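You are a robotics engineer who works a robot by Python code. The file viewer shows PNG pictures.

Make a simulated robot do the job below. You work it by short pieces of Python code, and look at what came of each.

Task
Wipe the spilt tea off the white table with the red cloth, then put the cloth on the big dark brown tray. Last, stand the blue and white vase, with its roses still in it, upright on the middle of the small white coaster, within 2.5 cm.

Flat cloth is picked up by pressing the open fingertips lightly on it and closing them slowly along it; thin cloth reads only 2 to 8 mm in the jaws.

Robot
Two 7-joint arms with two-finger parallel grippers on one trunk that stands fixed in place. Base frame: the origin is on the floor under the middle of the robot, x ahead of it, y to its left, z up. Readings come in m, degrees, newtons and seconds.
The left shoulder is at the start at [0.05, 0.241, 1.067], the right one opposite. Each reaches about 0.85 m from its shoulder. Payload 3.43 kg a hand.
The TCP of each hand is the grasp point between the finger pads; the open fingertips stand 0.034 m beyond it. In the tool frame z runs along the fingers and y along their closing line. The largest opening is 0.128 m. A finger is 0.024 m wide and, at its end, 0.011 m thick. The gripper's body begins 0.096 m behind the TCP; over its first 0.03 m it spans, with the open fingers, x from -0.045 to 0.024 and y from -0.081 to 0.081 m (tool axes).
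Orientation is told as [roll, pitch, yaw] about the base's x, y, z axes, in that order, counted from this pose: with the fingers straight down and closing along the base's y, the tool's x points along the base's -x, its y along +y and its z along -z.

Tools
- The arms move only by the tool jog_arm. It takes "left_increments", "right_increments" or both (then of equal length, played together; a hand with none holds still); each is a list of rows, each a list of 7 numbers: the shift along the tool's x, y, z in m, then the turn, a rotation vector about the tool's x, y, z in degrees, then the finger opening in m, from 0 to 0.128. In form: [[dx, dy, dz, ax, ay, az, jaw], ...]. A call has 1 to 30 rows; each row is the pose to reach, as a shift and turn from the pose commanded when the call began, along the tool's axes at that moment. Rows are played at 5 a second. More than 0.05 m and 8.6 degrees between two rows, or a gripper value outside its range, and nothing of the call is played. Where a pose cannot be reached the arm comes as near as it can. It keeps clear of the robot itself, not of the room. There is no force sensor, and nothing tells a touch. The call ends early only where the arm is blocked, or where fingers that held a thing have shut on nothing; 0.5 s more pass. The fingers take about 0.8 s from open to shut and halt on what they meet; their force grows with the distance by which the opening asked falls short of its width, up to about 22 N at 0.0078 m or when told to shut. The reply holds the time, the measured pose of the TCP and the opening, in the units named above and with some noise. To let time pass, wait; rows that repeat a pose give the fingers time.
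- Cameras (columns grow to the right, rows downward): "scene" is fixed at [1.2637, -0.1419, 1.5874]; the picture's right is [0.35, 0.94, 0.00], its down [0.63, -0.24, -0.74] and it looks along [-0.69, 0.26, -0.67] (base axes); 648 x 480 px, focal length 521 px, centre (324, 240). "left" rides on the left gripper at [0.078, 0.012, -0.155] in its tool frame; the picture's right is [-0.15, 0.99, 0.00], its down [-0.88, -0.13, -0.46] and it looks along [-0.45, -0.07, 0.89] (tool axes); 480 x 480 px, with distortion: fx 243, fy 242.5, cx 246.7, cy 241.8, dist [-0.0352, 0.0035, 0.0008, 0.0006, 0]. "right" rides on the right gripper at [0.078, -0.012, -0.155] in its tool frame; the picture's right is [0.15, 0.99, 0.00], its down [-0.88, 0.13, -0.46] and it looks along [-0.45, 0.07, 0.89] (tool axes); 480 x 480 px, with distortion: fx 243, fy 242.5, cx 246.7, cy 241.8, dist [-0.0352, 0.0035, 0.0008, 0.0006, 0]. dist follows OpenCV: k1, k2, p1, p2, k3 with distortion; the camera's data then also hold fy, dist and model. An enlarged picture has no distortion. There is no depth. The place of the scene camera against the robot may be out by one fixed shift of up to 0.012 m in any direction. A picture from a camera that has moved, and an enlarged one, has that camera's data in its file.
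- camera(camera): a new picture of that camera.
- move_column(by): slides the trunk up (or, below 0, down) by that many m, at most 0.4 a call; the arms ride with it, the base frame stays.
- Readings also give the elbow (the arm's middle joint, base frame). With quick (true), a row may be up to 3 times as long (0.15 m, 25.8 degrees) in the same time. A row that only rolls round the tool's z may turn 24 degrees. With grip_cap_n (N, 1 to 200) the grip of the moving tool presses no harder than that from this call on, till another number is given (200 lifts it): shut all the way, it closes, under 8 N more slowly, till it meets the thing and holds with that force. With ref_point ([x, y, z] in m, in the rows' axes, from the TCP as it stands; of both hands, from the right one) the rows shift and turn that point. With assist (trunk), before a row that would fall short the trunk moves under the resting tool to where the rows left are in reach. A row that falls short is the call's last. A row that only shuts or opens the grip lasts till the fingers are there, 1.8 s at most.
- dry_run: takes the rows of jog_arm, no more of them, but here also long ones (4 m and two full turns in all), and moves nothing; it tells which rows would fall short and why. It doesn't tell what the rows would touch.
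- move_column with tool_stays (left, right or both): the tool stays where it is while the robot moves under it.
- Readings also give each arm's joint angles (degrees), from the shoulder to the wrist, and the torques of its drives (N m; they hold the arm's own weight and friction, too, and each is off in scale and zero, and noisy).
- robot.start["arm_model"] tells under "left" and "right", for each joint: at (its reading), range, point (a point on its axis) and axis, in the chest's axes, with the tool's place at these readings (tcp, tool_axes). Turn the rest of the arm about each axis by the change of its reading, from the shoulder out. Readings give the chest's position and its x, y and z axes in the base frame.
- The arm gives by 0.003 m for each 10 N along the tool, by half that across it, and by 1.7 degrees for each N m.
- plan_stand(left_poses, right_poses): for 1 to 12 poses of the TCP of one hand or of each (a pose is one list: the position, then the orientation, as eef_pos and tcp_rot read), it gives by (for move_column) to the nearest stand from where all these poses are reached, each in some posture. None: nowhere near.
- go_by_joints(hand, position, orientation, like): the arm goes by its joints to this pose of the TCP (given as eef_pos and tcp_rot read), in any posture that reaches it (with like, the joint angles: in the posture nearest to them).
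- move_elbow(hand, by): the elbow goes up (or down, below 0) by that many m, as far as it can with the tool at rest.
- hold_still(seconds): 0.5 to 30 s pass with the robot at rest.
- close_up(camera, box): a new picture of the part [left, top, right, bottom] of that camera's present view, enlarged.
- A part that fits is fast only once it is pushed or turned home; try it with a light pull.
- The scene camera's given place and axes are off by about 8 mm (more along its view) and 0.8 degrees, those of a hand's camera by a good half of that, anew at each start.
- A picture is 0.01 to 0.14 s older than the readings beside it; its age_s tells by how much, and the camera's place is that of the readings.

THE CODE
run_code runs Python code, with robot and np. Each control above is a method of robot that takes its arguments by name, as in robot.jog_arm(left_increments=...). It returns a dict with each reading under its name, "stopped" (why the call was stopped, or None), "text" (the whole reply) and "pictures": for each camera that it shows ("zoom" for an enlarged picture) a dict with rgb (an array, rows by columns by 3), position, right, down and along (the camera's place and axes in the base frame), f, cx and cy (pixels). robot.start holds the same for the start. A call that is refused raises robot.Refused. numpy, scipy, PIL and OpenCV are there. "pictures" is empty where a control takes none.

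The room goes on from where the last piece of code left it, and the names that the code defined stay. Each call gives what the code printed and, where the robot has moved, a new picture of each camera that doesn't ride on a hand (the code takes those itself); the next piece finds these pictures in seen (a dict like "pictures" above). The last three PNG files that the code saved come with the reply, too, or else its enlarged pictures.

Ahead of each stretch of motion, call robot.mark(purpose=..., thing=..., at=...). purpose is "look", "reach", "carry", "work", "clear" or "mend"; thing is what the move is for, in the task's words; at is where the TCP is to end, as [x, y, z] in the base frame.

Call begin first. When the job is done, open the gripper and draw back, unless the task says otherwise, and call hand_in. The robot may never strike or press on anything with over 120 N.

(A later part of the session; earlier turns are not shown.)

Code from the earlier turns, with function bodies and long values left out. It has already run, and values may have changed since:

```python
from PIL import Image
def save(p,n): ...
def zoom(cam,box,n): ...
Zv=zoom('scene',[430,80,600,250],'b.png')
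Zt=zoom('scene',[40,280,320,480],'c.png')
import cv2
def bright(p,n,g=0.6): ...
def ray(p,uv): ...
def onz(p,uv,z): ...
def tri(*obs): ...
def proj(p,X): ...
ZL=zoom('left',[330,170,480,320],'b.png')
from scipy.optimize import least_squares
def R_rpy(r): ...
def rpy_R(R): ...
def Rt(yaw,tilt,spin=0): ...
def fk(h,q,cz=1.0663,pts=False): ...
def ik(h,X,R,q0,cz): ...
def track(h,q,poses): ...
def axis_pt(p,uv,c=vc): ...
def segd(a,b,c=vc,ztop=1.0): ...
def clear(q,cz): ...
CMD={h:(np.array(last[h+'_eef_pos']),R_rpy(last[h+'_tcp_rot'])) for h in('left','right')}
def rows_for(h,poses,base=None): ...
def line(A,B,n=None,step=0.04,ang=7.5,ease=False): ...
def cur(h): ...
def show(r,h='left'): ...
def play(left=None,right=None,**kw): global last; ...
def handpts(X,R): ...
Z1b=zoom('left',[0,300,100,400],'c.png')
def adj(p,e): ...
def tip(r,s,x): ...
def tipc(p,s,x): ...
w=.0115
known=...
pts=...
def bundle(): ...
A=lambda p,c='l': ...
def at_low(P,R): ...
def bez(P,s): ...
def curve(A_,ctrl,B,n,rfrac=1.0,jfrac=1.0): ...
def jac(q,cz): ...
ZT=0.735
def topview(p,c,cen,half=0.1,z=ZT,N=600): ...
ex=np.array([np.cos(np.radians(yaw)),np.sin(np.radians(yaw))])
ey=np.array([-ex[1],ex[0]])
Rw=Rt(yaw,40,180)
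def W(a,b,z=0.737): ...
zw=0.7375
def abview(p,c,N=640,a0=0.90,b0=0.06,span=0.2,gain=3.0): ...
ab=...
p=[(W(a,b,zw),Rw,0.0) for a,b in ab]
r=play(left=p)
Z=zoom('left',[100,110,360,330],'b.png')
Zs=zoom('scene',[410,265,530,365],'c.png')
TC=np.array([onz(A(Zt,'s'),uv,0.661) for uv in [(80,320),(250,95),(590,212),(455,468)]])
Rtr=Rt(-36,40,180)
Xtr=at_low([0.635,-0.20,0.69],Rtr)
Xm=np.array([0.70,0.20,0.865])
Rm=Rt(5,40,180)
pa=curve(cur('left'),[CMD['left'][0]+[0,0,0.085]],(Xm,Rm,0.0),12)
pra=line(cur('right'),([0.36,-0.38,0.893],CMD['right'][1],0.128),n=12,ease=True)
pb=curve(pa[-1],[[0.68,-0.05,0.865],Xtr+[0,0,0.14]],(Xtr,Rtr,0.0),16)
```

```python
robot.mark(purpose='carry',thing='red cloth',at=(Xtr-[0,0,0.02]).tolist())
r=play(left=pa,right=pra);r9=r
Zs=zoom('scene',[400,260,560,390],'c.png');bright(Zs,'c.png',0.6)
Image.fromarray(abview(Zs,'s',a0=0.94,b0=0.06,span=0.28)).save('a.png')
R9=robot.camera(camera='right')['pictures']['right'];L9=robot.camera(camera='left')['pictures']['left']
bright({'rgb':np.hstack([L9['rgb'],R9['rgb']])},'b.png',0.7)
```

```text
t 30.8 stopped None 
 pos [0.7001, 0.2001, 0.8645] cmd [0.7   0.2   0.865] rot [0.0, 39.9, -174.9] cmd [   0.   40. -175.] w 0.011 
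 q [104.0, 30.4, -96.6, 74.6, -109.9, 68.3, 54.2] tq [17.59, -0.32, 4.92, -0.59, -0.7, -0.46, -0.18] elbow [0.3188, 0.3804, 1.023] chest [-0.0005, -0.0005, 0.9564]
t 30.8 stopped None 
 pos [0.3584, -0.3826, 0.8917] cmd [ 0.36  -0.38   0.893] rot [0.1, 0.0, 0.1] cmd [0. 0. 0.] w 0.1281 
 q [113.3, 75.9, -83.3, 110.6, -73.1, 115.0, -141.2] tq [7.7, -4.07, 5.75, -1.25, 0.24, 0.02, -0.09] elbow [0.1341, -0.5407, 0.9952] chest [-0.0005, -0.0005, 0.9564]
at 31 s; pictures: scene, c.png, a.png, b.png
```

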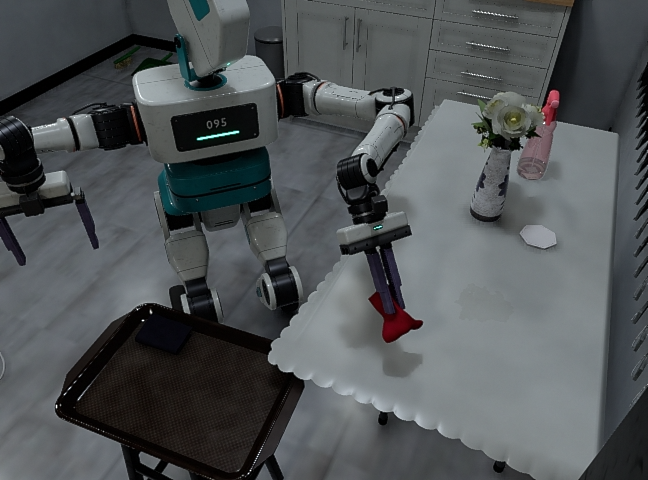

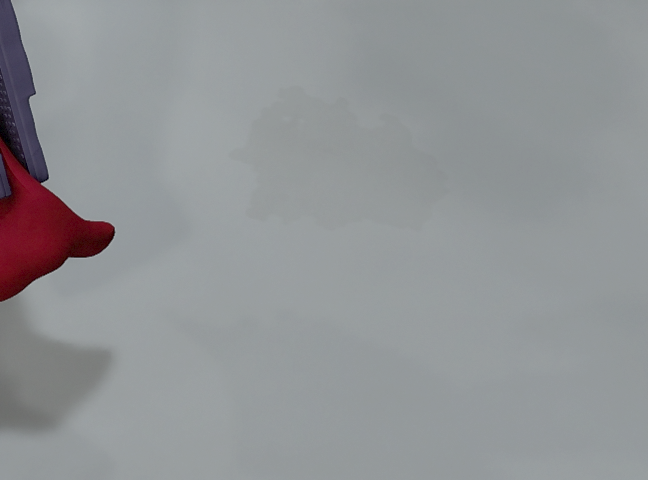

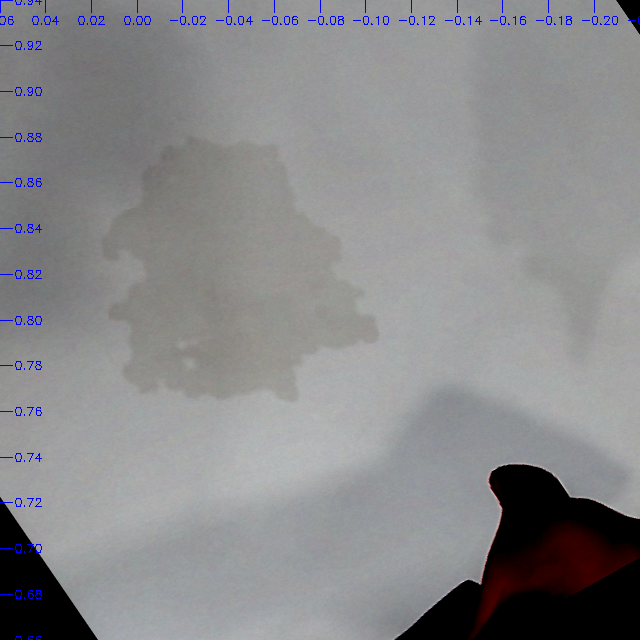

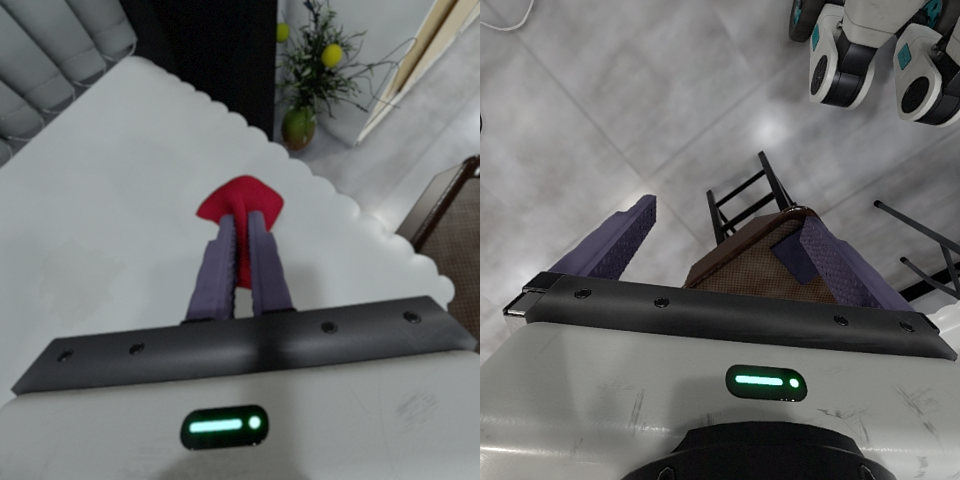

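```python
Xtr=at_low([0.635,-0.20,0.68],Rtr)
pb=curve(cur('left'),[[0.68,-0.05,0.865],Xtr+[0,0,0.14]],(Xtr,Rtr,0.0),16)
robot.mark(purpose='carry',thing='red cloth',at=Xtr.tolist())
r=play(left=pb);r10=r
L10=robot.camera(camera='left')['pictures']['left'];bright(L10,'a.png',0.55)
Zs=zoom('scene',[110,310,270,440],'c.png');bright(Zs,'c.png',0.5)
```

```text
t 34.7 stopped None 
 pos [0.6253, -0.1912, 0.7132] cmd [ 0.6248 -0.1926  0.7138] rot [0.0, 40.3, 143.8] cmd [  0.  40. 144.] w 0.0106 
 q [86.0, -13.0, -97.5, 49.2, -111.4, 47.5, 36.5] tq [14.75, -1.19, 2.85, 0.05, -0.17, -0.2, -0.14] elbow [0.3441, 0.154, 0.9342] chest [-0.0008, -0.0005, 0.9567]
at 35 s; pictures: scene, a.png, c.png
```

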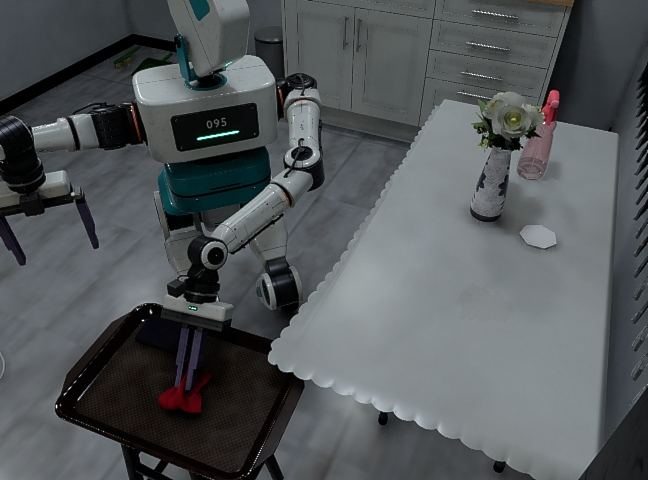

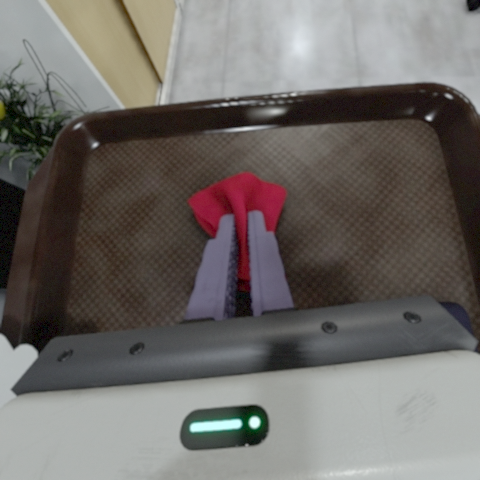

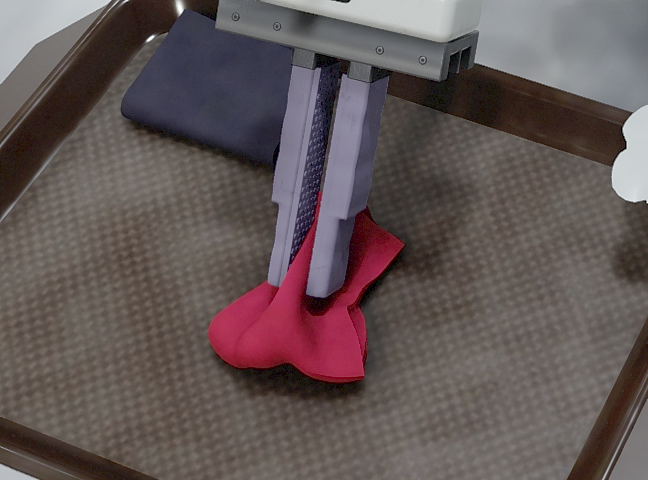

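```python
print(tri((A(Zt,'s'),(84,318)),(A(L10),(430,123))),tri((A(Zt,'s'),(453,461)),(A(L10),(95,147))))
Zb=zoom('scene',[445,145,553,225],'a.png');bright(Zb,'a.png',0.7)
Zk=zoom('scene',[490,200,598,280],'b.png');bright(Zk,'b.png',0.7)
```

```text
(array([ 0.6006, -0.4105,  0.669 ]), [0.0025, 0.0025]) (array([ 0.8302, -0.1491,  0.6702]), [0.0027, 0.0027])
at 35 s; pictures: a.png, b.png
```

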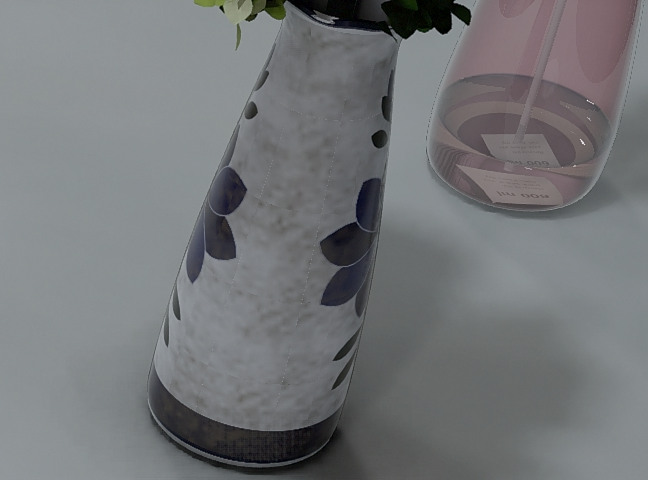

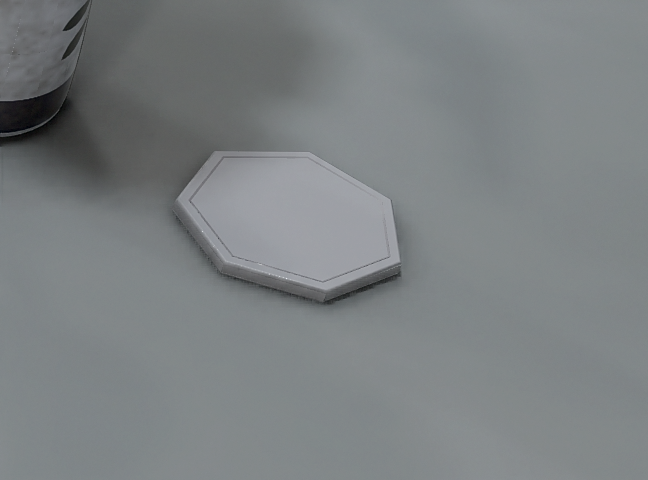

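```python
ZT=0.733
K=np.array([onz(A(Zk,'s'),uv,0.740) for uv in [(215,151),(310,152),(391,199),(401,262),(326,290),(227,263),(175,200)]]);kc=K.mean(0);print('coaster',kc,np.linalg.norm(K-kc,axis=1))
B=np.array([onz(A(Zb,'s'),uv,0.738)[:2] for uv in [(148,405),(160,430),(185,450),(220,464),(260,468),(300,461),(325,448),(337,428)]])
s=least_squares(lambda x:np.linalg.norm(B-x[:2],axis=1)-x[2],[.43,.62,.04]);print('vase',s.x,s.fun);vc=s.x[:2]
for a,b in [((150,375),(343,405)),((172,290),(361,325)),((203,205),(376,240)),((238,125),(388,150)),((270,55),(396,70)),((286,5),(401,38))]:
    print(axis_pt(A(Zb,'s'),a,vc),axis_pt(A(Zb,'s'),b,vc))
qn=np.array(r10['left_joint angles'])
for cz in (0.9565,1.066):
  for yw,tl in ((70,80),(85,80),(85,70),(100,80)):
    Rv=Rt(yw,tl,180);Xv=np.r_[vc,0.84];hd=np.r_[np.cos(np.radians(yw)),np.sin(np.radians(yw)),0]
    print(cz,yw,tl)
    track('left',qn,[(0,0,0.9565),([0.62,-0.15,0.85],Rt(-30,45,180),cz),([0.58,0.25,0.87],Rt(25,65,180),cz),(Xv-0.12*hd+[0,0,.01],Rv,cz),(Xv,Rv,cz),(np.r_[kc[:2],0.85],Rt(yw-20,tl,180),cz),(np.r_[kc[:2],0.86]-0.13*Rt(yw-20,90)[:,2],Rt(yw-20,tl,180),cz)])
```

```text
coaster [0.5558 0.6848 0.74  ] [0.0454 0.0449 0.0452 0.0452 0.0446 0.045  0.046 ]
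vase [0.4316 0.6136 0.0399] [-0.0007  0.0002  0.0006  0.0006 -0.0004 -0.001   0.      0.0007]
(np.float64(0.746), np.float64(0.04)) (np.float64(0.753), np.float64(-0.04))
(np.float64(0.792), np.float64(0.039)) (np.float64(0.795), np.float64(-0.038))
(np.float64(0.837), np.float64(0.035)) (np.float64(0.837), np.float64(-0.035))
(np.float64(0.878), np.float64(0.029)) (np.float64(0.88), np.float64(-0.03))
(np.float64(0.912), np.float64(0.023)) (np.float64(0.916), np.float64(-0.024))
(np.float64(0.935), np.float64(0.022)) (np.float64(0.93), np.float64(-0.023))
0.9565 70 80
[ 0.62 -0.15  0.85] [ 100.   -2.  -93.   68. -112.   58.   49.] 0.0 0.0 elbow [0.355 0.209 1.008]
[0.58 0.25 0.87] [ 105.   43. -105.  119. -146.   94.  102.] 0.0 0.0 elbow [0.283 0.439 1.014]
[0.391 0.501 0.85 ] [ 129.   69. -147.  133. -155.  115.  124.] 0.0235 4.1 elbow [0.155 0.526 1.021]
[0.432 0.614 0.84 ] [ 128.   76. -147.  117. -164.  102.  115.] 0.0067 1.8 elbow [0.126 0.54  0.995]
[0.556 0.685 0.85 ] [ 129.   74. -147.   91. -164.   59.  103.] 0.0101 4.2 elbow [0.136 0.535 1.006]
[0.472 0.585 0.86 ] [ 140.   83. -147.  121. -164.   85.   97.] 0.0197 6.4 elbow [0.093 0.548 0.982]
0.9565 85 80
[ 0.62 -0.15  0.85] [ 100.   -2.  -93.   68. -112.   58.   49.] 0.0 0.0 elbow [0.355 0.209 1.008]
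[0.58 0.25 0.87] [ 105.   43. -105.  119. -146.   94.  102.] 0.0 0.0 elbow [0.283 0.439 1.014]
[0.421 0.494 0.85 ] [ 125.   44. -147.  113. -124.  115.  142.] 0.0184 3.6 elbow [0.25  0.447 1.076]
[0.432 0.614 0.84 ] [ 123.   64. -147.  107. -149.  110.  126.] 0.0 0.0 elbow [0.182 0.514 1.024]
[0.556 0.685 0.85 ] [ 121.   63. -147.   86. -159.   74.  115.] 0.0 0.0 elbow [0.189 0.512 1.02 ]
[0.501 0.567 0.86 ] [ 126.   63. -146.  112. -157.   98.  119.] 0.0 0.0 elbow [0.181 0.512 1.032]
0.9565 85 70
[ 0.62 -0.15  0.85] [ 100.   -2.  -93.   68. -112.   58.   49.] 0.0 0.0 elbow [0.355 0.209 1.008]
[0.58 0.25 0.87] [ 105.   43. -105.  119. -146.   94.  102.] 0.0 0.0 elbow [0.283 0.439 1.014]
[0.421 0.494 0.85 ] [ 129.   49. -144.  117. -121.  115.  139.] 0.0 0.0 elbow [0.225 0.468 1.077]
[0.432 0.614 0.84 ] [ 130.   66. -147.  107. -141.  105.  121.] 0.0 0.0 elbow [0.163 0.521 1.031]
[0.556 0.685 0.85 ] [ 126.   63. -146.   84. -147.   69.  105.] 0.0 0.0 elbow [0.18  0.513 1.031]
[0.501 0.567 0.86 ] [ 133.   64. -146.  111. -146.   93.  113.] 0.0 0.0 elbow [0.167 0.516 1.042]
0.9565 100 80
[ 0.62 -0.15  0.85] [ 100.   -2.  -93.   68. -112.   58.   49.] 0.0 0.0 elbow [0.355 0.209 1.008]
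[0.58 0.25 0.87] [ 105.   43. -105.  119. -146.   94.  102.] 0.0 0.0 elbow [0.283 0.439 1.014]
[0.452 0.495 0.85 ] [ 119.   33. -147.   91. -110.  115.  142.] 0.0122 2.6 elbow [0.291 0.402 1.069]
[0.432 0.614 0.84 ] [ 119.   52. -147.   92. -131.  113.  132.] 0.0 0.0 elbow [0.233 0.479 1.038]
[0.556 0.685 0.85 ] [ 114.   50. -147.   72. -143.   82.  118.] 0.0 0.0 elbow [0.248 0.47  1.027]
[0.533 0.557 0.86 ] [ 118.   44. -143.   91. -138.  103.  125.] 0.0 0.0 elbow [0.261 0.448 1.05 ]
1.066 70 80
[ 0.62 -0.15  0.85] [  90.   -3.  -99.   68. -123.   50.   57.] 0.0 0.0 elbow [0.359 0.207 1.062]
[0.58 0.25 0.87] [  89.   42. -108.  116. -162.   92.  109.] 0.0 0.0 elbow [0.294 0.433 1.056]
[0.391 0.501 0.85 ] [ 105.   57. -147.  124. -155.  115.  147.] 0.0136 2.4 elbow [0.224 0.497 1.097]
[0.432 0.614 0.84 ] [ 106.   66. -147.  108. -164.   99.  136.] 0.0061 1.8 elbow [0.185 0.52  1.087]
[0.556 0.685 0.85 ] [ 108.   61. -147.   80. -164.   60.  124.] 0.0202 8.1 elbow [0.207 0.507 1.099]
[0.472 0.585 0.86 ] [ 115.   66. -147.  111. -164.   88.  125.] 0.0314 10.4 elbow [0.182 0.519 1.108]
1.066 85 80
[ 0.62 -0.15  0.85] [  90.   -3.  -99.   68. -123.   50.   57.] 0.0 0.0 elbow [0.359 0.207 1.062]
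[0.58 0.25 0.87] [  89.   42. -108.  116. -162.   92.  109.] 0.0 0.0 elbow [0.294 0.433 1.056]
[0.421 0.494 0.85 ] [ 105.   40. -147.  107. -128.  115.  157.] 0.0007 0.1 elbow [0.291 0.431 1.115]
[0.432 0.614 0.84 ] [ 104.   56. -147.   98. -147.  104.  142.] 0.0 0.0 elbow [0.231 0.492 1.095]
[0.556 0.685 0.85 ] [ 102.   56. -147.   77. -161.   72.  132.] 0.0 0.0 elbow [0.232 0.492 1.089]
[0.501 0.567 0.86 ] [ 107.   56. -146.  104. -161.   96.  135.] 0.0 0.0 elbow [0.228 0.493 1.104]
1.066 85 70
[ 0.62 -0.15  0.85] [  90.   -3.  -99.   68. -123.   50.   57.] 0.0 0.0 elbow [0.359 0.207 1.062]
[0.58 0.25 0.87] [  89.   42. -108.  116. -162.   92.  109.] 0.0 0.0 elbow [0.294 0.433 1.056]
[0.421 0.494 0.85 ] [ 104.   51. -135.  111. -132.  115.  147.] 0.0 0.0 elbow [0.255 0.471 1.103]
[0.432 0.614 0.84 ] [ 109.   62. -143.  101. -144.   99.  135.] 0.0 0.0 elbow [0.202 0.51  1.101]
[0.556 0.685 0.85 ] [ 107.   60. -144.   79. -153.   66.  121.] 0.0 0.0 elbow [0.214 0.503 1.1  ]
[0.501 0.567 0.86 ] [ 113.   61. -144.  106. -154.   90.  128.] 0.0 0.0 elbow [0.205 0.506 1.113]
1.066 100 80
[ 0.62 -0.15  0.85] [  90.   -3.  -99.   68. -123.   50.   57.] 0.0 0.0 elbow [0.359 0.207 1.062]
[0.58 0.25 0.87] [  89.   42. -108.  116. -162.   92.  109.] 0.0 0.0 elbow [0.294 0.433 1.056]
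[0.452 0.495 0.85 ] [ 100.   32. -142.   85. -115.  115.  151.] 0.0 0.0 elbow [0.318 0.396 1.099]
[0.432 0.614 0.84 ] [ 101.   46. -147.   83. -128.  105.  144.] 0.0 0.0 elbow [0.272 0.457 1.094]
[0.556 0.685 0.85 ] [  97.   44. -147.   63. -142.   78.  130.] 0.0 0.0 elbow [0.281 0.449 1.079]
[0.533 0.557 0.86 ] [ 102.   39. -144.   84. -138.   98.  137.] 0.0 0.0 elbow [0.295 0.429 1.103]
at 35 s; pictures: none, as the robot has not moved
```

```python
def hd(y): return np.r_[np.cos(np.radians(y)),np.sin(np.radians(y)),0]
for yw,tl,yw2 in ((85,75,70),(80,75,65),(90,75,75),(95,75,80),(85,70,70),(75,70,60)):
    Rv=Rt(yw,tl,180);Xv=np.r_[vc,0.862]-0.004*hd(yw);Rk=Rt(yw2,tl,180);Xk=np.r_[kc[:2],0.869]-0.004*hd(yw2)
    seq=[([0.62,-0.17,0.83],Rt(-32,43,180),.1),([0.62,0.05,0.87],Rt(-5,52,180),.1),([0.58,0.26,0.87],Rt(30,62,180),.1),([0.5,0.42,0.87],Rt(60,70,180),.1),(Xv-0.10*hd(yw)+[0,0,.005],Rv,.1),(Xv,Rv,.1),(Xv+[0,0,.035],Rv,.1),(Xk+[0,0,.028],Rk,.1),(Xk,Rk,.1),(Xk-0.13*hd(yw2),Rk,.1)]
    print(yw,tl,yw2,robot.dry_run(left_increments=rows_for('left',seq))['text'])
```

```text
85 75 70 left hand would fall short: row 5 (row 5: joint 3, 6 at its end (1 is at the shoulder); short by 0.011 m and 2.0 degrees; another posture of the arm reaches the last pose; with assist the robot looks for a place from which the rows are in reach)
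80 75 65 left hand would fall short: row 5 (row 5: joint 3, 6 at its end (1 is at the shoulder); short by 0.016 m and 2.0 degrees; another posture of the arm reaches the last pose; with assist the robot looks for a place from which the rows are in reach)
90 75 75 left hand would fall short: row 5 (row 5: joint 3, 6 at its end (1 is at the shoulder); short by 0.008 m and 2.0 degrees; another posture of the arm reaches the last pose; with assist the robot looks for a place from which the rows are in reach)
95 75 80 left hand would fall short: row 5 (row 5: joint 3, 6 at its end (1 is at the shoulder); short by 0.004 m and 1.0 degrees; another posture of the arm reaches the last pose; with assist the robot looks for a place from which the rows are in reach)
85 70 70 every row is in reach
75 70 60 every row is in reach
at 35 s; pictures: scene
```

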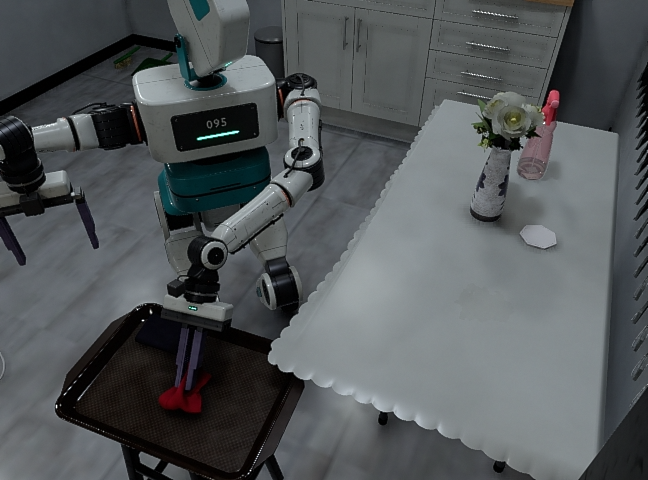

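```python
Xu=np.array([0.605,-0.11,0.85]);Ru=Rt(-24,46,180)
robot.mark(purpose='clear',thing='red cloth',at=Xu.tolist())
p=[(Xtr,Rtr,0.05)]
p+=curve(p[-1],[Xtr+[-0.02,0.01,0.10]],(Xu,Ru,0.08),8)
r=play(left=p);r11=r
Zs=zoom('scene',[40,280,320,480],'c.png');bright(Zs,'c.png',0.5)
```

```text
t 38.6 stopped None 
 pos [0.6058, -0.1093, 0.8509] cmd [ 0.605 -0.11   0.85 ] rot [0.0, 46.1, 156.0] cmd [ -0.  46. 156.] w 0.0808 
 q [102.7, 4.3, -95.6, 80.0, -116.3, 61.2, 62.2] tq [16.31, 0.89, 4.8, -1.31, -0.77, -0.22, -0.09] elbow [0.3516, 0.246, 1.0225] chest [-0.0006, -0.0006, 0.9559]
at 39 s; pictures: scene, c.png
```

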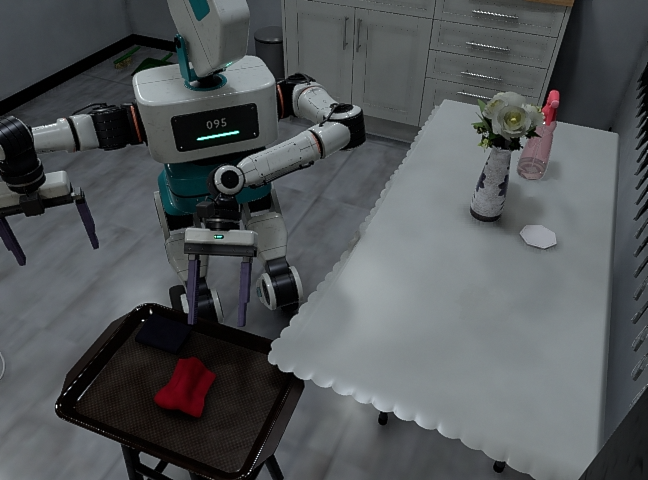

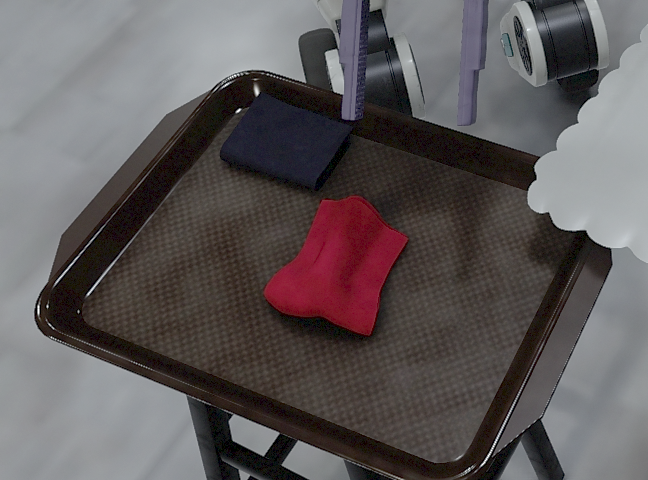

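```python
yw=85;Rv=Rt(yw,76,180);Xv=np.r_[vc,0.862]-0.003*hd(yw)
Xq=Xv-0.105*hd(yw)+[0,0,0.008];Rq=Rt(yw,69,180)
def swing(n=22):
    out=[]
    for s in np.linspace(0,1,n+1)[1:]:
        s=0.5*s+0.5*(3*s*s-2*s**3)
        out.append((bez([CMD['left'][0],[0.62,0.12,0.875],[0.47,0.36,0.872],Xq],s),Rt(-24+109*s,46+23*s,180),0.08+0.035*min(1,2*s)))
    return out
ps=swing();pg=line(ps[-1],(Xv,Rv,0.115),n=6,ease=True)
print(max(np.linalg.norm(a[0]-b[0]) for a,b in zip(ps,ps[1:])))
q=np.array(r11['left_joint angles'])
for X,R,j in ps+pg:
    q,e,a=ik('left',X,R,q,0.956);P=fk('left',q,0.956,True)[2];print(X.round(3),q.round(0),round(e,4),'wr',P[5].round(2),'el',P[3].round(2),min(segd(p_,p_) for p_ in handpts(X,R)))
print(robot.dry_run(left_increments=rows_for('left',ps+pg))['text'])
```

```text
0.03931892705397741
[ 0.606 -0.092  0.852] [ 103.    6.  -96.   83. -118.   63.   66.] 0.0 wr [ 0.45 -0.03  1.01] el [0.35 0.26 1.02] 0.58
[ 0.606 -0.071  0.854] [ 104.    9.  -97.   86. -120.   65.   70.] 0.0 wr [ 0.44 -0.02  1.01] el [0.35 0.27 1.03] 0.564
[ 0.605 -0.045  0.856] [ 105.   12.  -97.   90. -122.   67.   75.] 0.0 wr [ 0.43 -0.    1.01] el [0.35 0.28 1.03] 0.546
[ 0.603 -0.017  0.859] [ 105.   15.  -98.   94. -124.   71.   79.] 0.0 wr [0.43 0.01 1.01] el [0.34 0.3  1.03] 0.526
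[0.599 0.014 0.861] [ 106.   18.  -99.   98. -125.   74.   84.] 0.0 wr [0.42 0.03 1.01] el [0.34 0.32 1.04] 0.506
[0.593 0.047 0.863] [ 107.   21.  -99.  103. -127.   78.   89.] 0.0 wr [0.41 0.04 1.01] el [0.33 0.33 1.04] 0.486
[0.585 0.082 0.865] [ 108.   25. -100.  107. -128.   83.   93.] 0.0 wr [0.4  0.06 1.01] el [0.33 0.35 1.04] 0.463
[0.575 0.119 0.867] [ 109.   28. -101.  111. -129.   87.   98.] 0.0 wr [0.39 0.08 1.01] el [0.32 0.37 1.04] 0.432
[0.564 0.156 0.868] [ 109.   31. -102.  114. -130.   92.  102.] 0.0 wr [0.38 0.1  1.  ] el [0.31 0.39 1.04] 0.402
[0.551 0.193 0.869] [ 110.   35. -104.  118. -130.   97.  106.] 0.0 wr [0.37 0.11 1.  ] el [0.3  0.4  1.04] 0.367
[0.537 0.23  0.87 ] [ 111.   38. -105.  120. -131.  101.  109.] 0.0 wr [0.37 0.13 1.  ] el [0.29 0.42 1.04] 0.326
[0.523 0.265 0.871] [ 111.   41. -106.  123. -131.  105.  112.] 0.0 wr [0.36 0.14 0.99] el [0.28 0.43 1.04] 0.287
[0.508 0.3   0.871] [ 112.   44. -107.  124. -132.  109.  115.] 0.0 wr [0.36 0.16 0.99] el [0.27 0.44 1.04] 0.251
[0.494 0.333 0.871] [ 112.   48. -109.  125. -132.  113.  117.] 0.0 wr [0.36 0.18 0.98] el [0.26 0.46 1.03] 0.218
[0.48  0.364 0.871] [ 114.   50. -112.  126. -132.  115.  119.] 0.0 wr [0.36 0.19 0.98] el [0.25 0.47 1.04] 0.189
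[0.468 0.393 0.871] [ 119.   51. -120.  126. -129.  115.  123.] 0.0 wr [0.36 0.21 0.98] el [0.24 0.47 1.05] 0.165
[0.456 0.419 0.871] [ 124.   52. -126.  125. -128.  115.  126.] 0.0 wr [0.37 0.22 0.97] el [0.23 0.48 1.06] 0.146
[0.446 0.442 0.871] [ 127.   52. -131.  124. -126.  115.  129.] 0.0 wr [0.37 0.24 0.97] el [0.22 0.48 1.07] 0.132
[0.438 0.463 0.871] [ 129.   52. -136.  122. -125.  115.  131.] 0.0 wr [0.38 0.25 0.96] el [0.21 0.48 1.07] 0.122
[0.431 0.48  0.87 ] [ 131.   52. -139.  120. -124.  115.  132.] 0.0 wr [0.39 0.27 0.96] el [0.21 0.48 1.08] 0.116
[0.426 0.495 0.87 ] [ 132.   52. -142.  118. -123.  115.  133.] 0.0 wr [0.4  0.28 0.96] el [0.21 0.48 1.08] 0.113
[0.422 0.506 0.87 ] [ 133.   52. -144.  116. -122.  115.  134.] 0.0 wr [0.4  0.29 0.95] el [0.21 0.48 1.08] 0.111
[0.423 0.519 0.869] [ 133.   53. -146.  116. -124.  114.  133.] 0.0 wr [0.4  0.3  0.95] el [0.2  0.48 1.08] 0.101
[0.425 0.537 0.868] [ 133.   55. -147.  115. -128.  113.  131.] 0.0 wr [0.41 0.31 0.94] el [0.2  0.49 1.07] 0.089
[0.427 0.558 0.866] [ 132.   59. -147.  113. -134.  113.  127.] 0.0 wr [0.41 0.33 0.94] el [0.19 0.5  1.06] 0.079
[0.429 0.58  0.864] [ 131.   61. -147.  111. -139.  111.  125.] 0.0 wr [0.41 0.35 0.93] el [0.18 0.51 1.05] 0.073
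[0.43  0.598 0.863] [ 131.   64. -147.  110. -143.  110.  122.] 0.0 wr [0.41 0.37 0.92] el [0.17 0.51 1.04] 0.073
[0.431 0.611 0.862] [ 130.   65. -147.  108. -145.  109.  121.] 0.0 wr [0.41 0.38 0.92] el [0.17 0.52 1.03] 0.076
every row is in reach
at 39 s; pictures: scene
```

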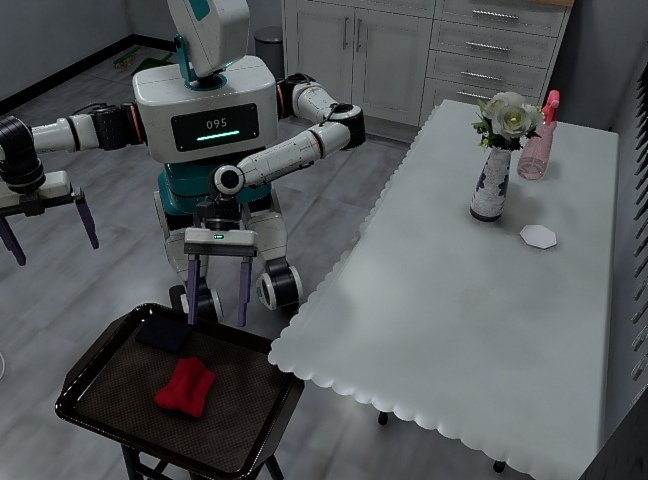

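```python
robot.mark(purpose='reach',thing='blue and white vase',at=Xv.tolist())
r=play(left=ps);r12=r
L12=robot.camera(camera='left')['pictures']['left']
def overlay(p,c,n,cen,dz=0,sc=2):
    im=cv2.resize((255*(p['rgb']/255.)**0.7).astype(np.uint8),None,fx=sc,fy=sc,interpolation=cv2.INTER_CUBIC)
    for z,rad in((0.738,.04),(0.793,.0385),(0.837,.035),(0.879,.0295),(0.914,.0235)):
        for t in np.linspace(0,6.28,40):
            u=(proj(A(p,c),[cen[0]+rad*np.cos(t),cen[1]+rad*np.sin(t),z+dz])+.5)*sc;cv2.circle(im,(int(u[0]),int(u[1])),1,(255,0,0),-1)
    for k in K:
        u=(proj(A(p,c),k)+.5)*sc;cv2.circle(im,(int(u[0]),int(u[1])),2,(0,160,0),-1)
    Image.fromarray(im).save(n)
overlay(L12,'l','a.png',vc)
Zs=zoom('scene',[360,70,580,250],'c.png');bright(Zs,'c.png',0.6)
```

```text
t 43.4 stopped None 
 pos [0.4212, 0.5065, 0.8702] cmd [0.4222 0.506  0.87  ] rot [0.5, 68.9, -94.7] cmd [  0.  69. -95.] w 0.115 
 q [132.6, 52.2, -143.8, 116.6, -122.5, 115.1, 134.1] tq [11.41, -4.44, 3.59, -1.45, -0.85, 0.58, -0.08] elbow [0.2071, 0.477, 1.0808] chest [-0.0001, 0.0002, 0.957]
at 43 s; pictures: scene, a.png, c.png
```

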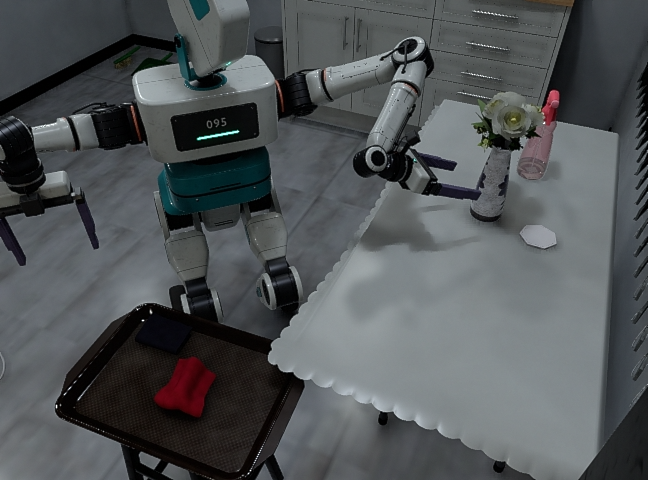

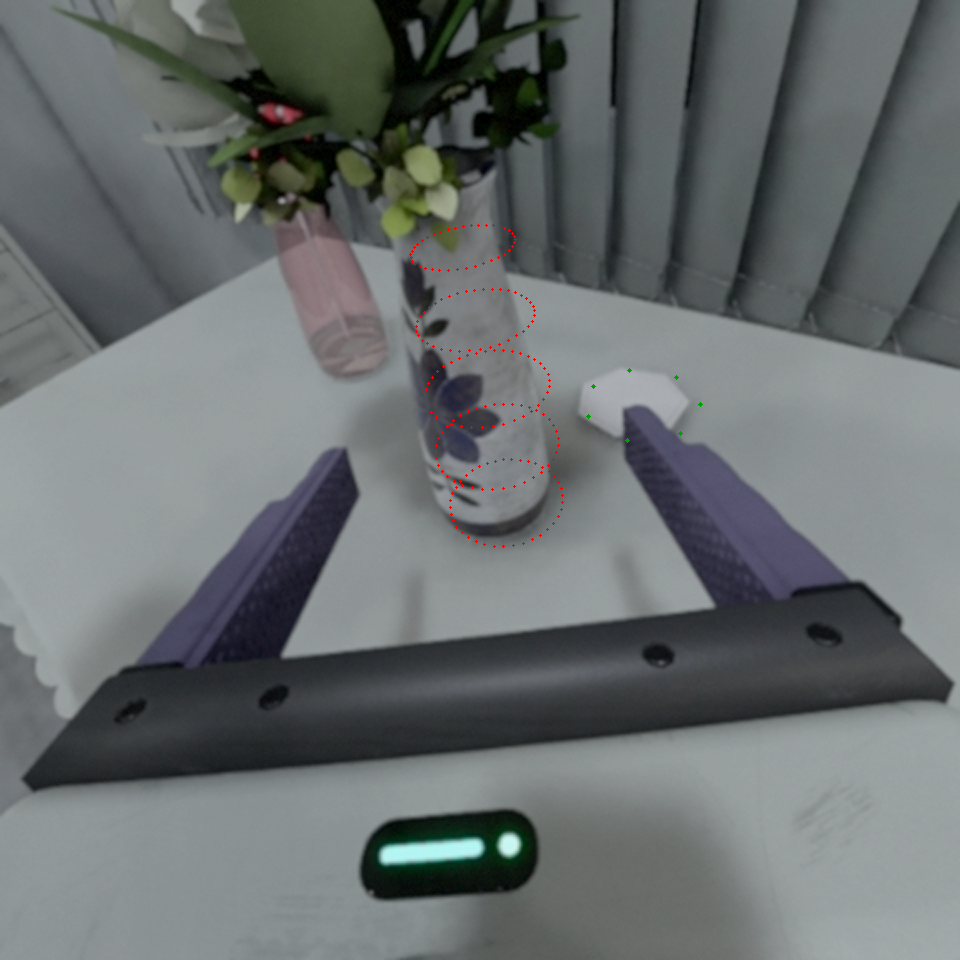

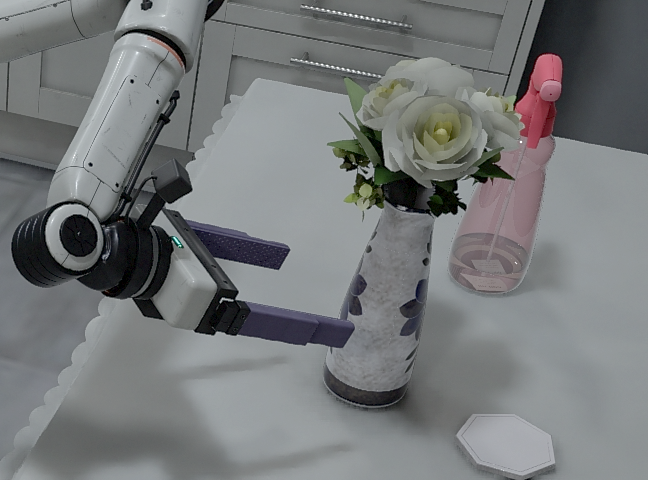

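```python
Z12=zoom('left',[140,70,350,280],'a.png');bright(Z12,'a.png',0.7)
Z12k=zoom('left',[275,165,355,245],'b.png');bright(Z12k,'b.png',0.7)
Zf3=zoom('scene',[425,135,533,215],'c.png');bright(Zf3,'c.png',0.6)
def tipw(r,s,x,y=0): return np.array(r['left_eef_pos'])+R_rpy(r['left_tcp_rot'])@[x,s*(r['left_width']/2+y),.034]
for s in(-1,1):
    for x in(-w,w): print(s,x,proj(A(Zf3,'s'),tipw(r12,s,x)))
print([proj(A(Z12k),k).round() for k in K])
```

```text
-1 -0.0115 [172.1006 212.7876]
-1 0.0115 [198.9608 166.3269]
1 -0.0115 [302.6214 374.0027]
1 0.0115 [332.6952 326.0541]
[array([112., 259.]), array([125., 169.]), array([235., 121.]), array([375., 141.]), array([445., 222.]), array([387., 308.]), array([228., 329.])]
at 43 s; pictures: a.png, b.png, c.png
```

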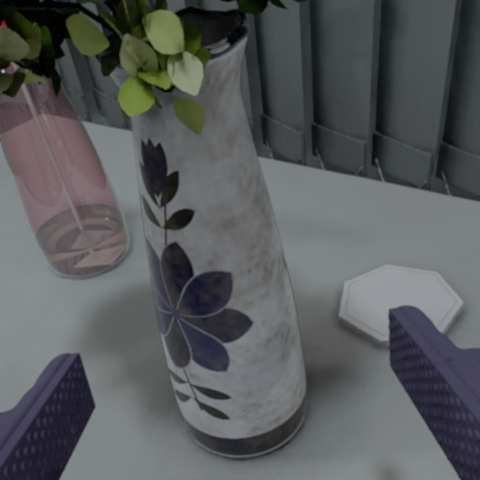

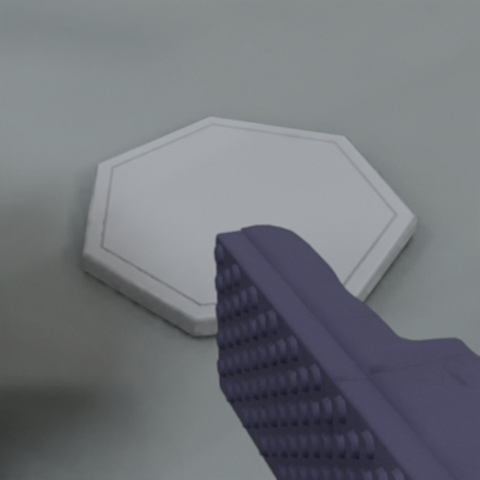

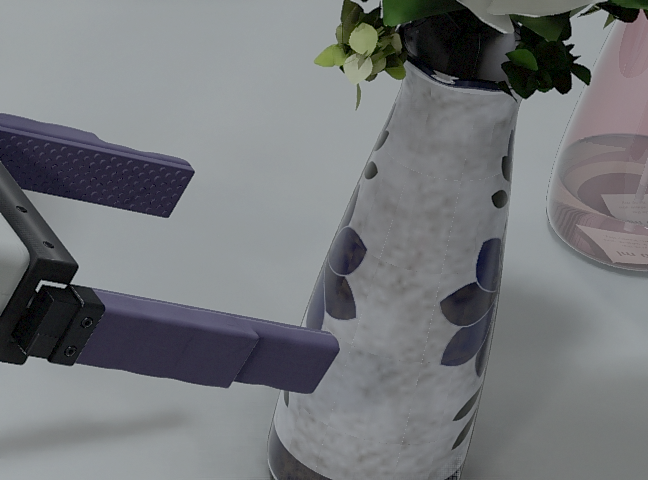

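```python
known+=[('s',Zf3,(169,217),tipw(r12,-1,-w),3),('s',Zf3,(195,171),tipw(r12,-1,w),3),('s',Zf3,(337,333),tipw(r12,1,w),4)]
for k in('co1','co2','co3','vase'):pts.pop(k)
pts.update({'k0':[('s',Zk,(215,151)),('l',Z12k,(84,254))],'k1':[('s',Zk,(310,152)),('l',Z12k,(98,164))],
'k2':[('s',Zk,(391,199)),('l',Z12k,(210,117)),('l',Z1b,(61,247))],'k3':[('s',Zk,(401,262)),('l',Z12k,(345,137)),('l',Z1b,(112,157))],
'k4':[('s',Zk,(326,290)),('l',Z12k,(415,217)),('l',Z1b,(205,135))],'k6':[('s',Zk,(175,200)),('l',Z12k,(196,321))],
'p1':[('s',Zf3,(367,250)),('l',Z12,(232,273))],'p2':[('s',Zf3,(356,317)),('l',Z12,(252,322))],'p3':[('s',Zf3,(377,168)),('l',Z12,(194,211))],
'leaf':[('s',Zf3,(357,109)),('l',Z12,(201,134))]})
E=bundle()
```

```text
cost 13.691926277406727 63
s [-0.0006  0.0057 -0.0066] [ 0.5091 -0.1151 -0.0435]
l [ 0.0002 -0.0031  0.0003] [0.0453 0.6567 0.1012]
r [-0.0004  0.0005 -0.    ] [-0.0652 -0.0558 -0.0431]
top [0.7644 0.3517 0.7433] [0.0008 0.0008 0.0014]
low [0.7566 0.3482 0.7398] [0.0008 0.0008 0.0014]
farleft [0.8603 0.3154 0.7466] [0.001  0.0008 0.0013]
raised [0.7196 0.2496 0.7501] [0.0012 0.0011 0.0023]
b1 [ 0.545  -0.2052  0.6778] [0.0031 0.0032 0.0042]
b2 [ 0.4769 -0.2822  0.6794] [0.0031 0.0036 0.0043]
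tr [ 0.5966 -0.4111  0.6645] [0.0044 0.0049 0.006 ]
k0 [0.5049 0.688  0.7353] [0.0007 0.0016 0.0014]
k1 [0.5194 0.7255 0.7352] [0.0007 0.0018 0.0013]
k2 [0.5567 0.7369 0.7354] [0.0008 0.0017 0.0012]
k3 [0.5894 0.7157 0.7353] [0.0008 0.0016 0.0012]
k4 [0.5932 0.676  0.7356] [0.0007 0.0014 0.0012]
k6 [0.5252 0.6534 0.7356] [0.0007 0.0014 0.0013]
p1 [0.4299 0.5905 0.8592] [0.0009 0.0015 0.0013]
p2 [0.4353 0.5888 0.8302] [0.0009 0.0015 0.0014]
p3 [0.419  0.5948 0.89  ] [0.0009 0.0016 0.0012]
leaf [0.427  0.5712 0.9281] [0.0007 0.0014 0.0009]
at 43 s; pictures: none, as the robot has not moved
```

```python
K=np.array([onz(A(Zk,'s'),uv,0.7354) for uv in [(215,151),(310,152),(391,199),(401,262),(326,290),(227,263),(175,200)]]);kc=K.mean(0);print('coaster',kc)
B=np.array([onz(A(Zb,'s'),uv,0.732)[:2] for uv in [(148,405),(160,430),(185,450),(220,464),(260,468),(300,461),(325,448),(337,428)]])
s=least_squares(lambda x:np.linalg.norm(B-x[:2],axis=1)-x[2],[.43,.62,.04]);print('vase',s.x);vc=s.x[:2]
print([np.linalg.norm(np.array(p_)-vc) for p_ in ([.4299,.5905],[.4353,.5888],[.419,.5948])])
print('coaster bottom',axis_pt(A(Zk,'s'),(324,303),K[4][:2]))
overlay(L12,'l','a.png',vc,-0.006)
print('leaves',tri((A(Zv,'s'),(200,123)),(A(ZL),(299,246))),tri((A(Zv,'s'),(219,54)),(A(ZL),(299,246))),tri((A(Zv,'s'),(214,92)),(A(ZL),(299,246))))
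Zl=zoom('left',[10,0,300,160],'b.png');bright(Zl,'b.png',0.6)
Zr=zoom('scene',[455,80,563,160],'c.png');bright(Zr,'c.png',0.6)
Xv=np.r_[vc,0.858]-0.003*hd(yw)
cam=Xv+Rv@[0.078,0.012,-0.155];print(cam,np.linalg.norm(cam[:2]-vc),proj(A(Zr,'s'),cam))
```

```text
coaster [0.5507 0.6918 0.7354]
vase [0.4239 0.6217 0.0403]
[np.float64(0.03172586338975101), np.float64(0.034775815456741174), np.float64(0.027294712675374137)]
coaster bottom (np.float64(0.729), np.float64(-0.001))
leaves (array([0.3588, 0.5684, 0.9698]), [0.0008, 0.0008]) (array([0.3454, 0.5645, 1.0106]), [0.0232, 0.0232]) (array([0.3542, 0.5696, 0.9873]), [0.0127, 0.0127])
[0.4241 0.4866 0.9712] 0.13506008205963604 [  2.3106 379.8637]
at 43 s; pictures: a.png, b.png, c.png
```

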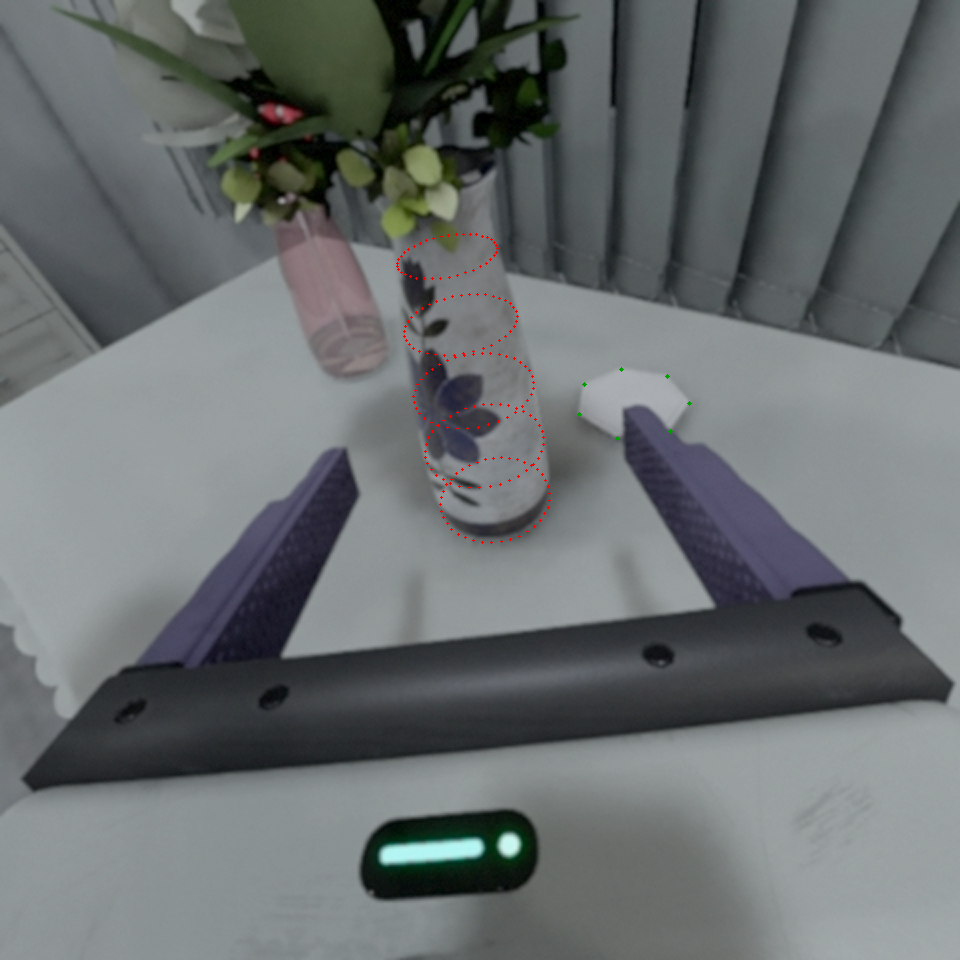

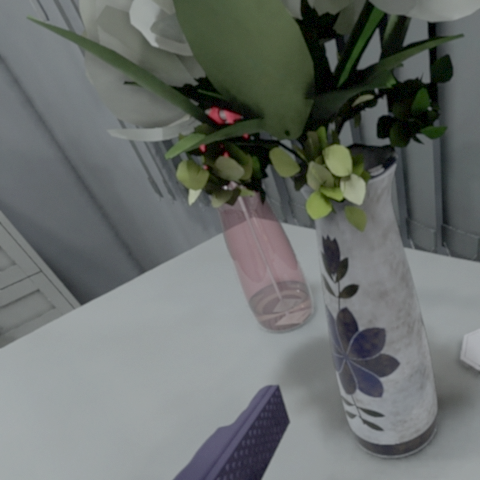

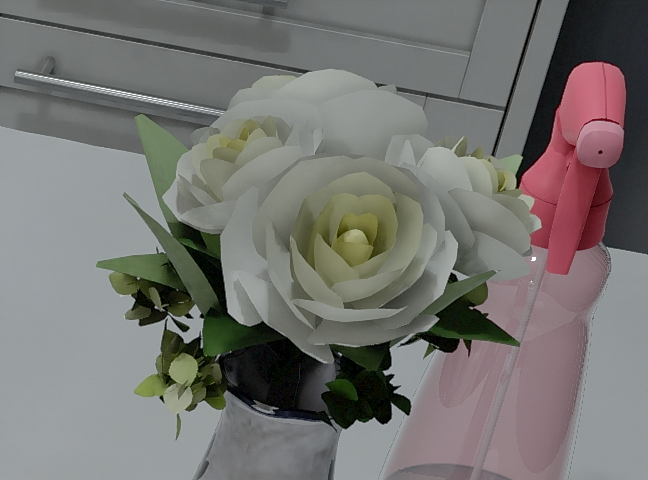

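```python
vc=np.array([0.4232,0.6228])
Xv=np.r_[vc,0.856]-0.002*hd(yw)
pg=line(cur('left'),(Xv,Rv,0.095),n=8,ease=True)
Rk=Rt(80,76,180);Xk=np.r_[kc[:2],0.856+0.0065]-0.002*hd(80)
t=robot.dry_run(left_increments=rows_for('left',pg+[(Xv+[0,0,.035],Rv,0),(Xk+[0,0,.03],Rk,0),(Xk,Rk,0),(Xk-0.13*hd(80),Rk,.1)]))['text'];print(t)
if 'every row' in t:
    robot.mark(purpose='reach',thing='blue and white vase',at=Xv.tolist())
    r=play(left=pg+[(Xv,Rv,j) for j in (0.083,0.073,0.066,0.060,0.054,0.0)]);r13=r
    L13=robot.camera(camera='left')['pictures']['left'];overlay(L13,'l','a.png',vc,-0.006)
    Zs13=zoom('scene',[400,70,600,260],'c.png');overlay(Zs13,'s','c.png',vc,-0.006)
```

```text
every row is in reach
t 47.8 stopped None 
 pos [0.4227, 0.6217, 0.8558] cmd [0.423  0.6208 0.856 ] rot [0.2, 75.8, -94.7] cmd [  0.  76. -95.] w 0.0658 
 q [130.5, 68.0, -147.5, 109.0, -147.3, 108.6, 119.9] tq [9.89, -5.8, 4.23, -1.0, -1.35, 0.37, -0.02] elbow [0.1571, 0.5238, 1.0268] chest [-0.0004, 0.0006, 0.9555]
at 48 s; pictures: scene, a.png, c.png
```

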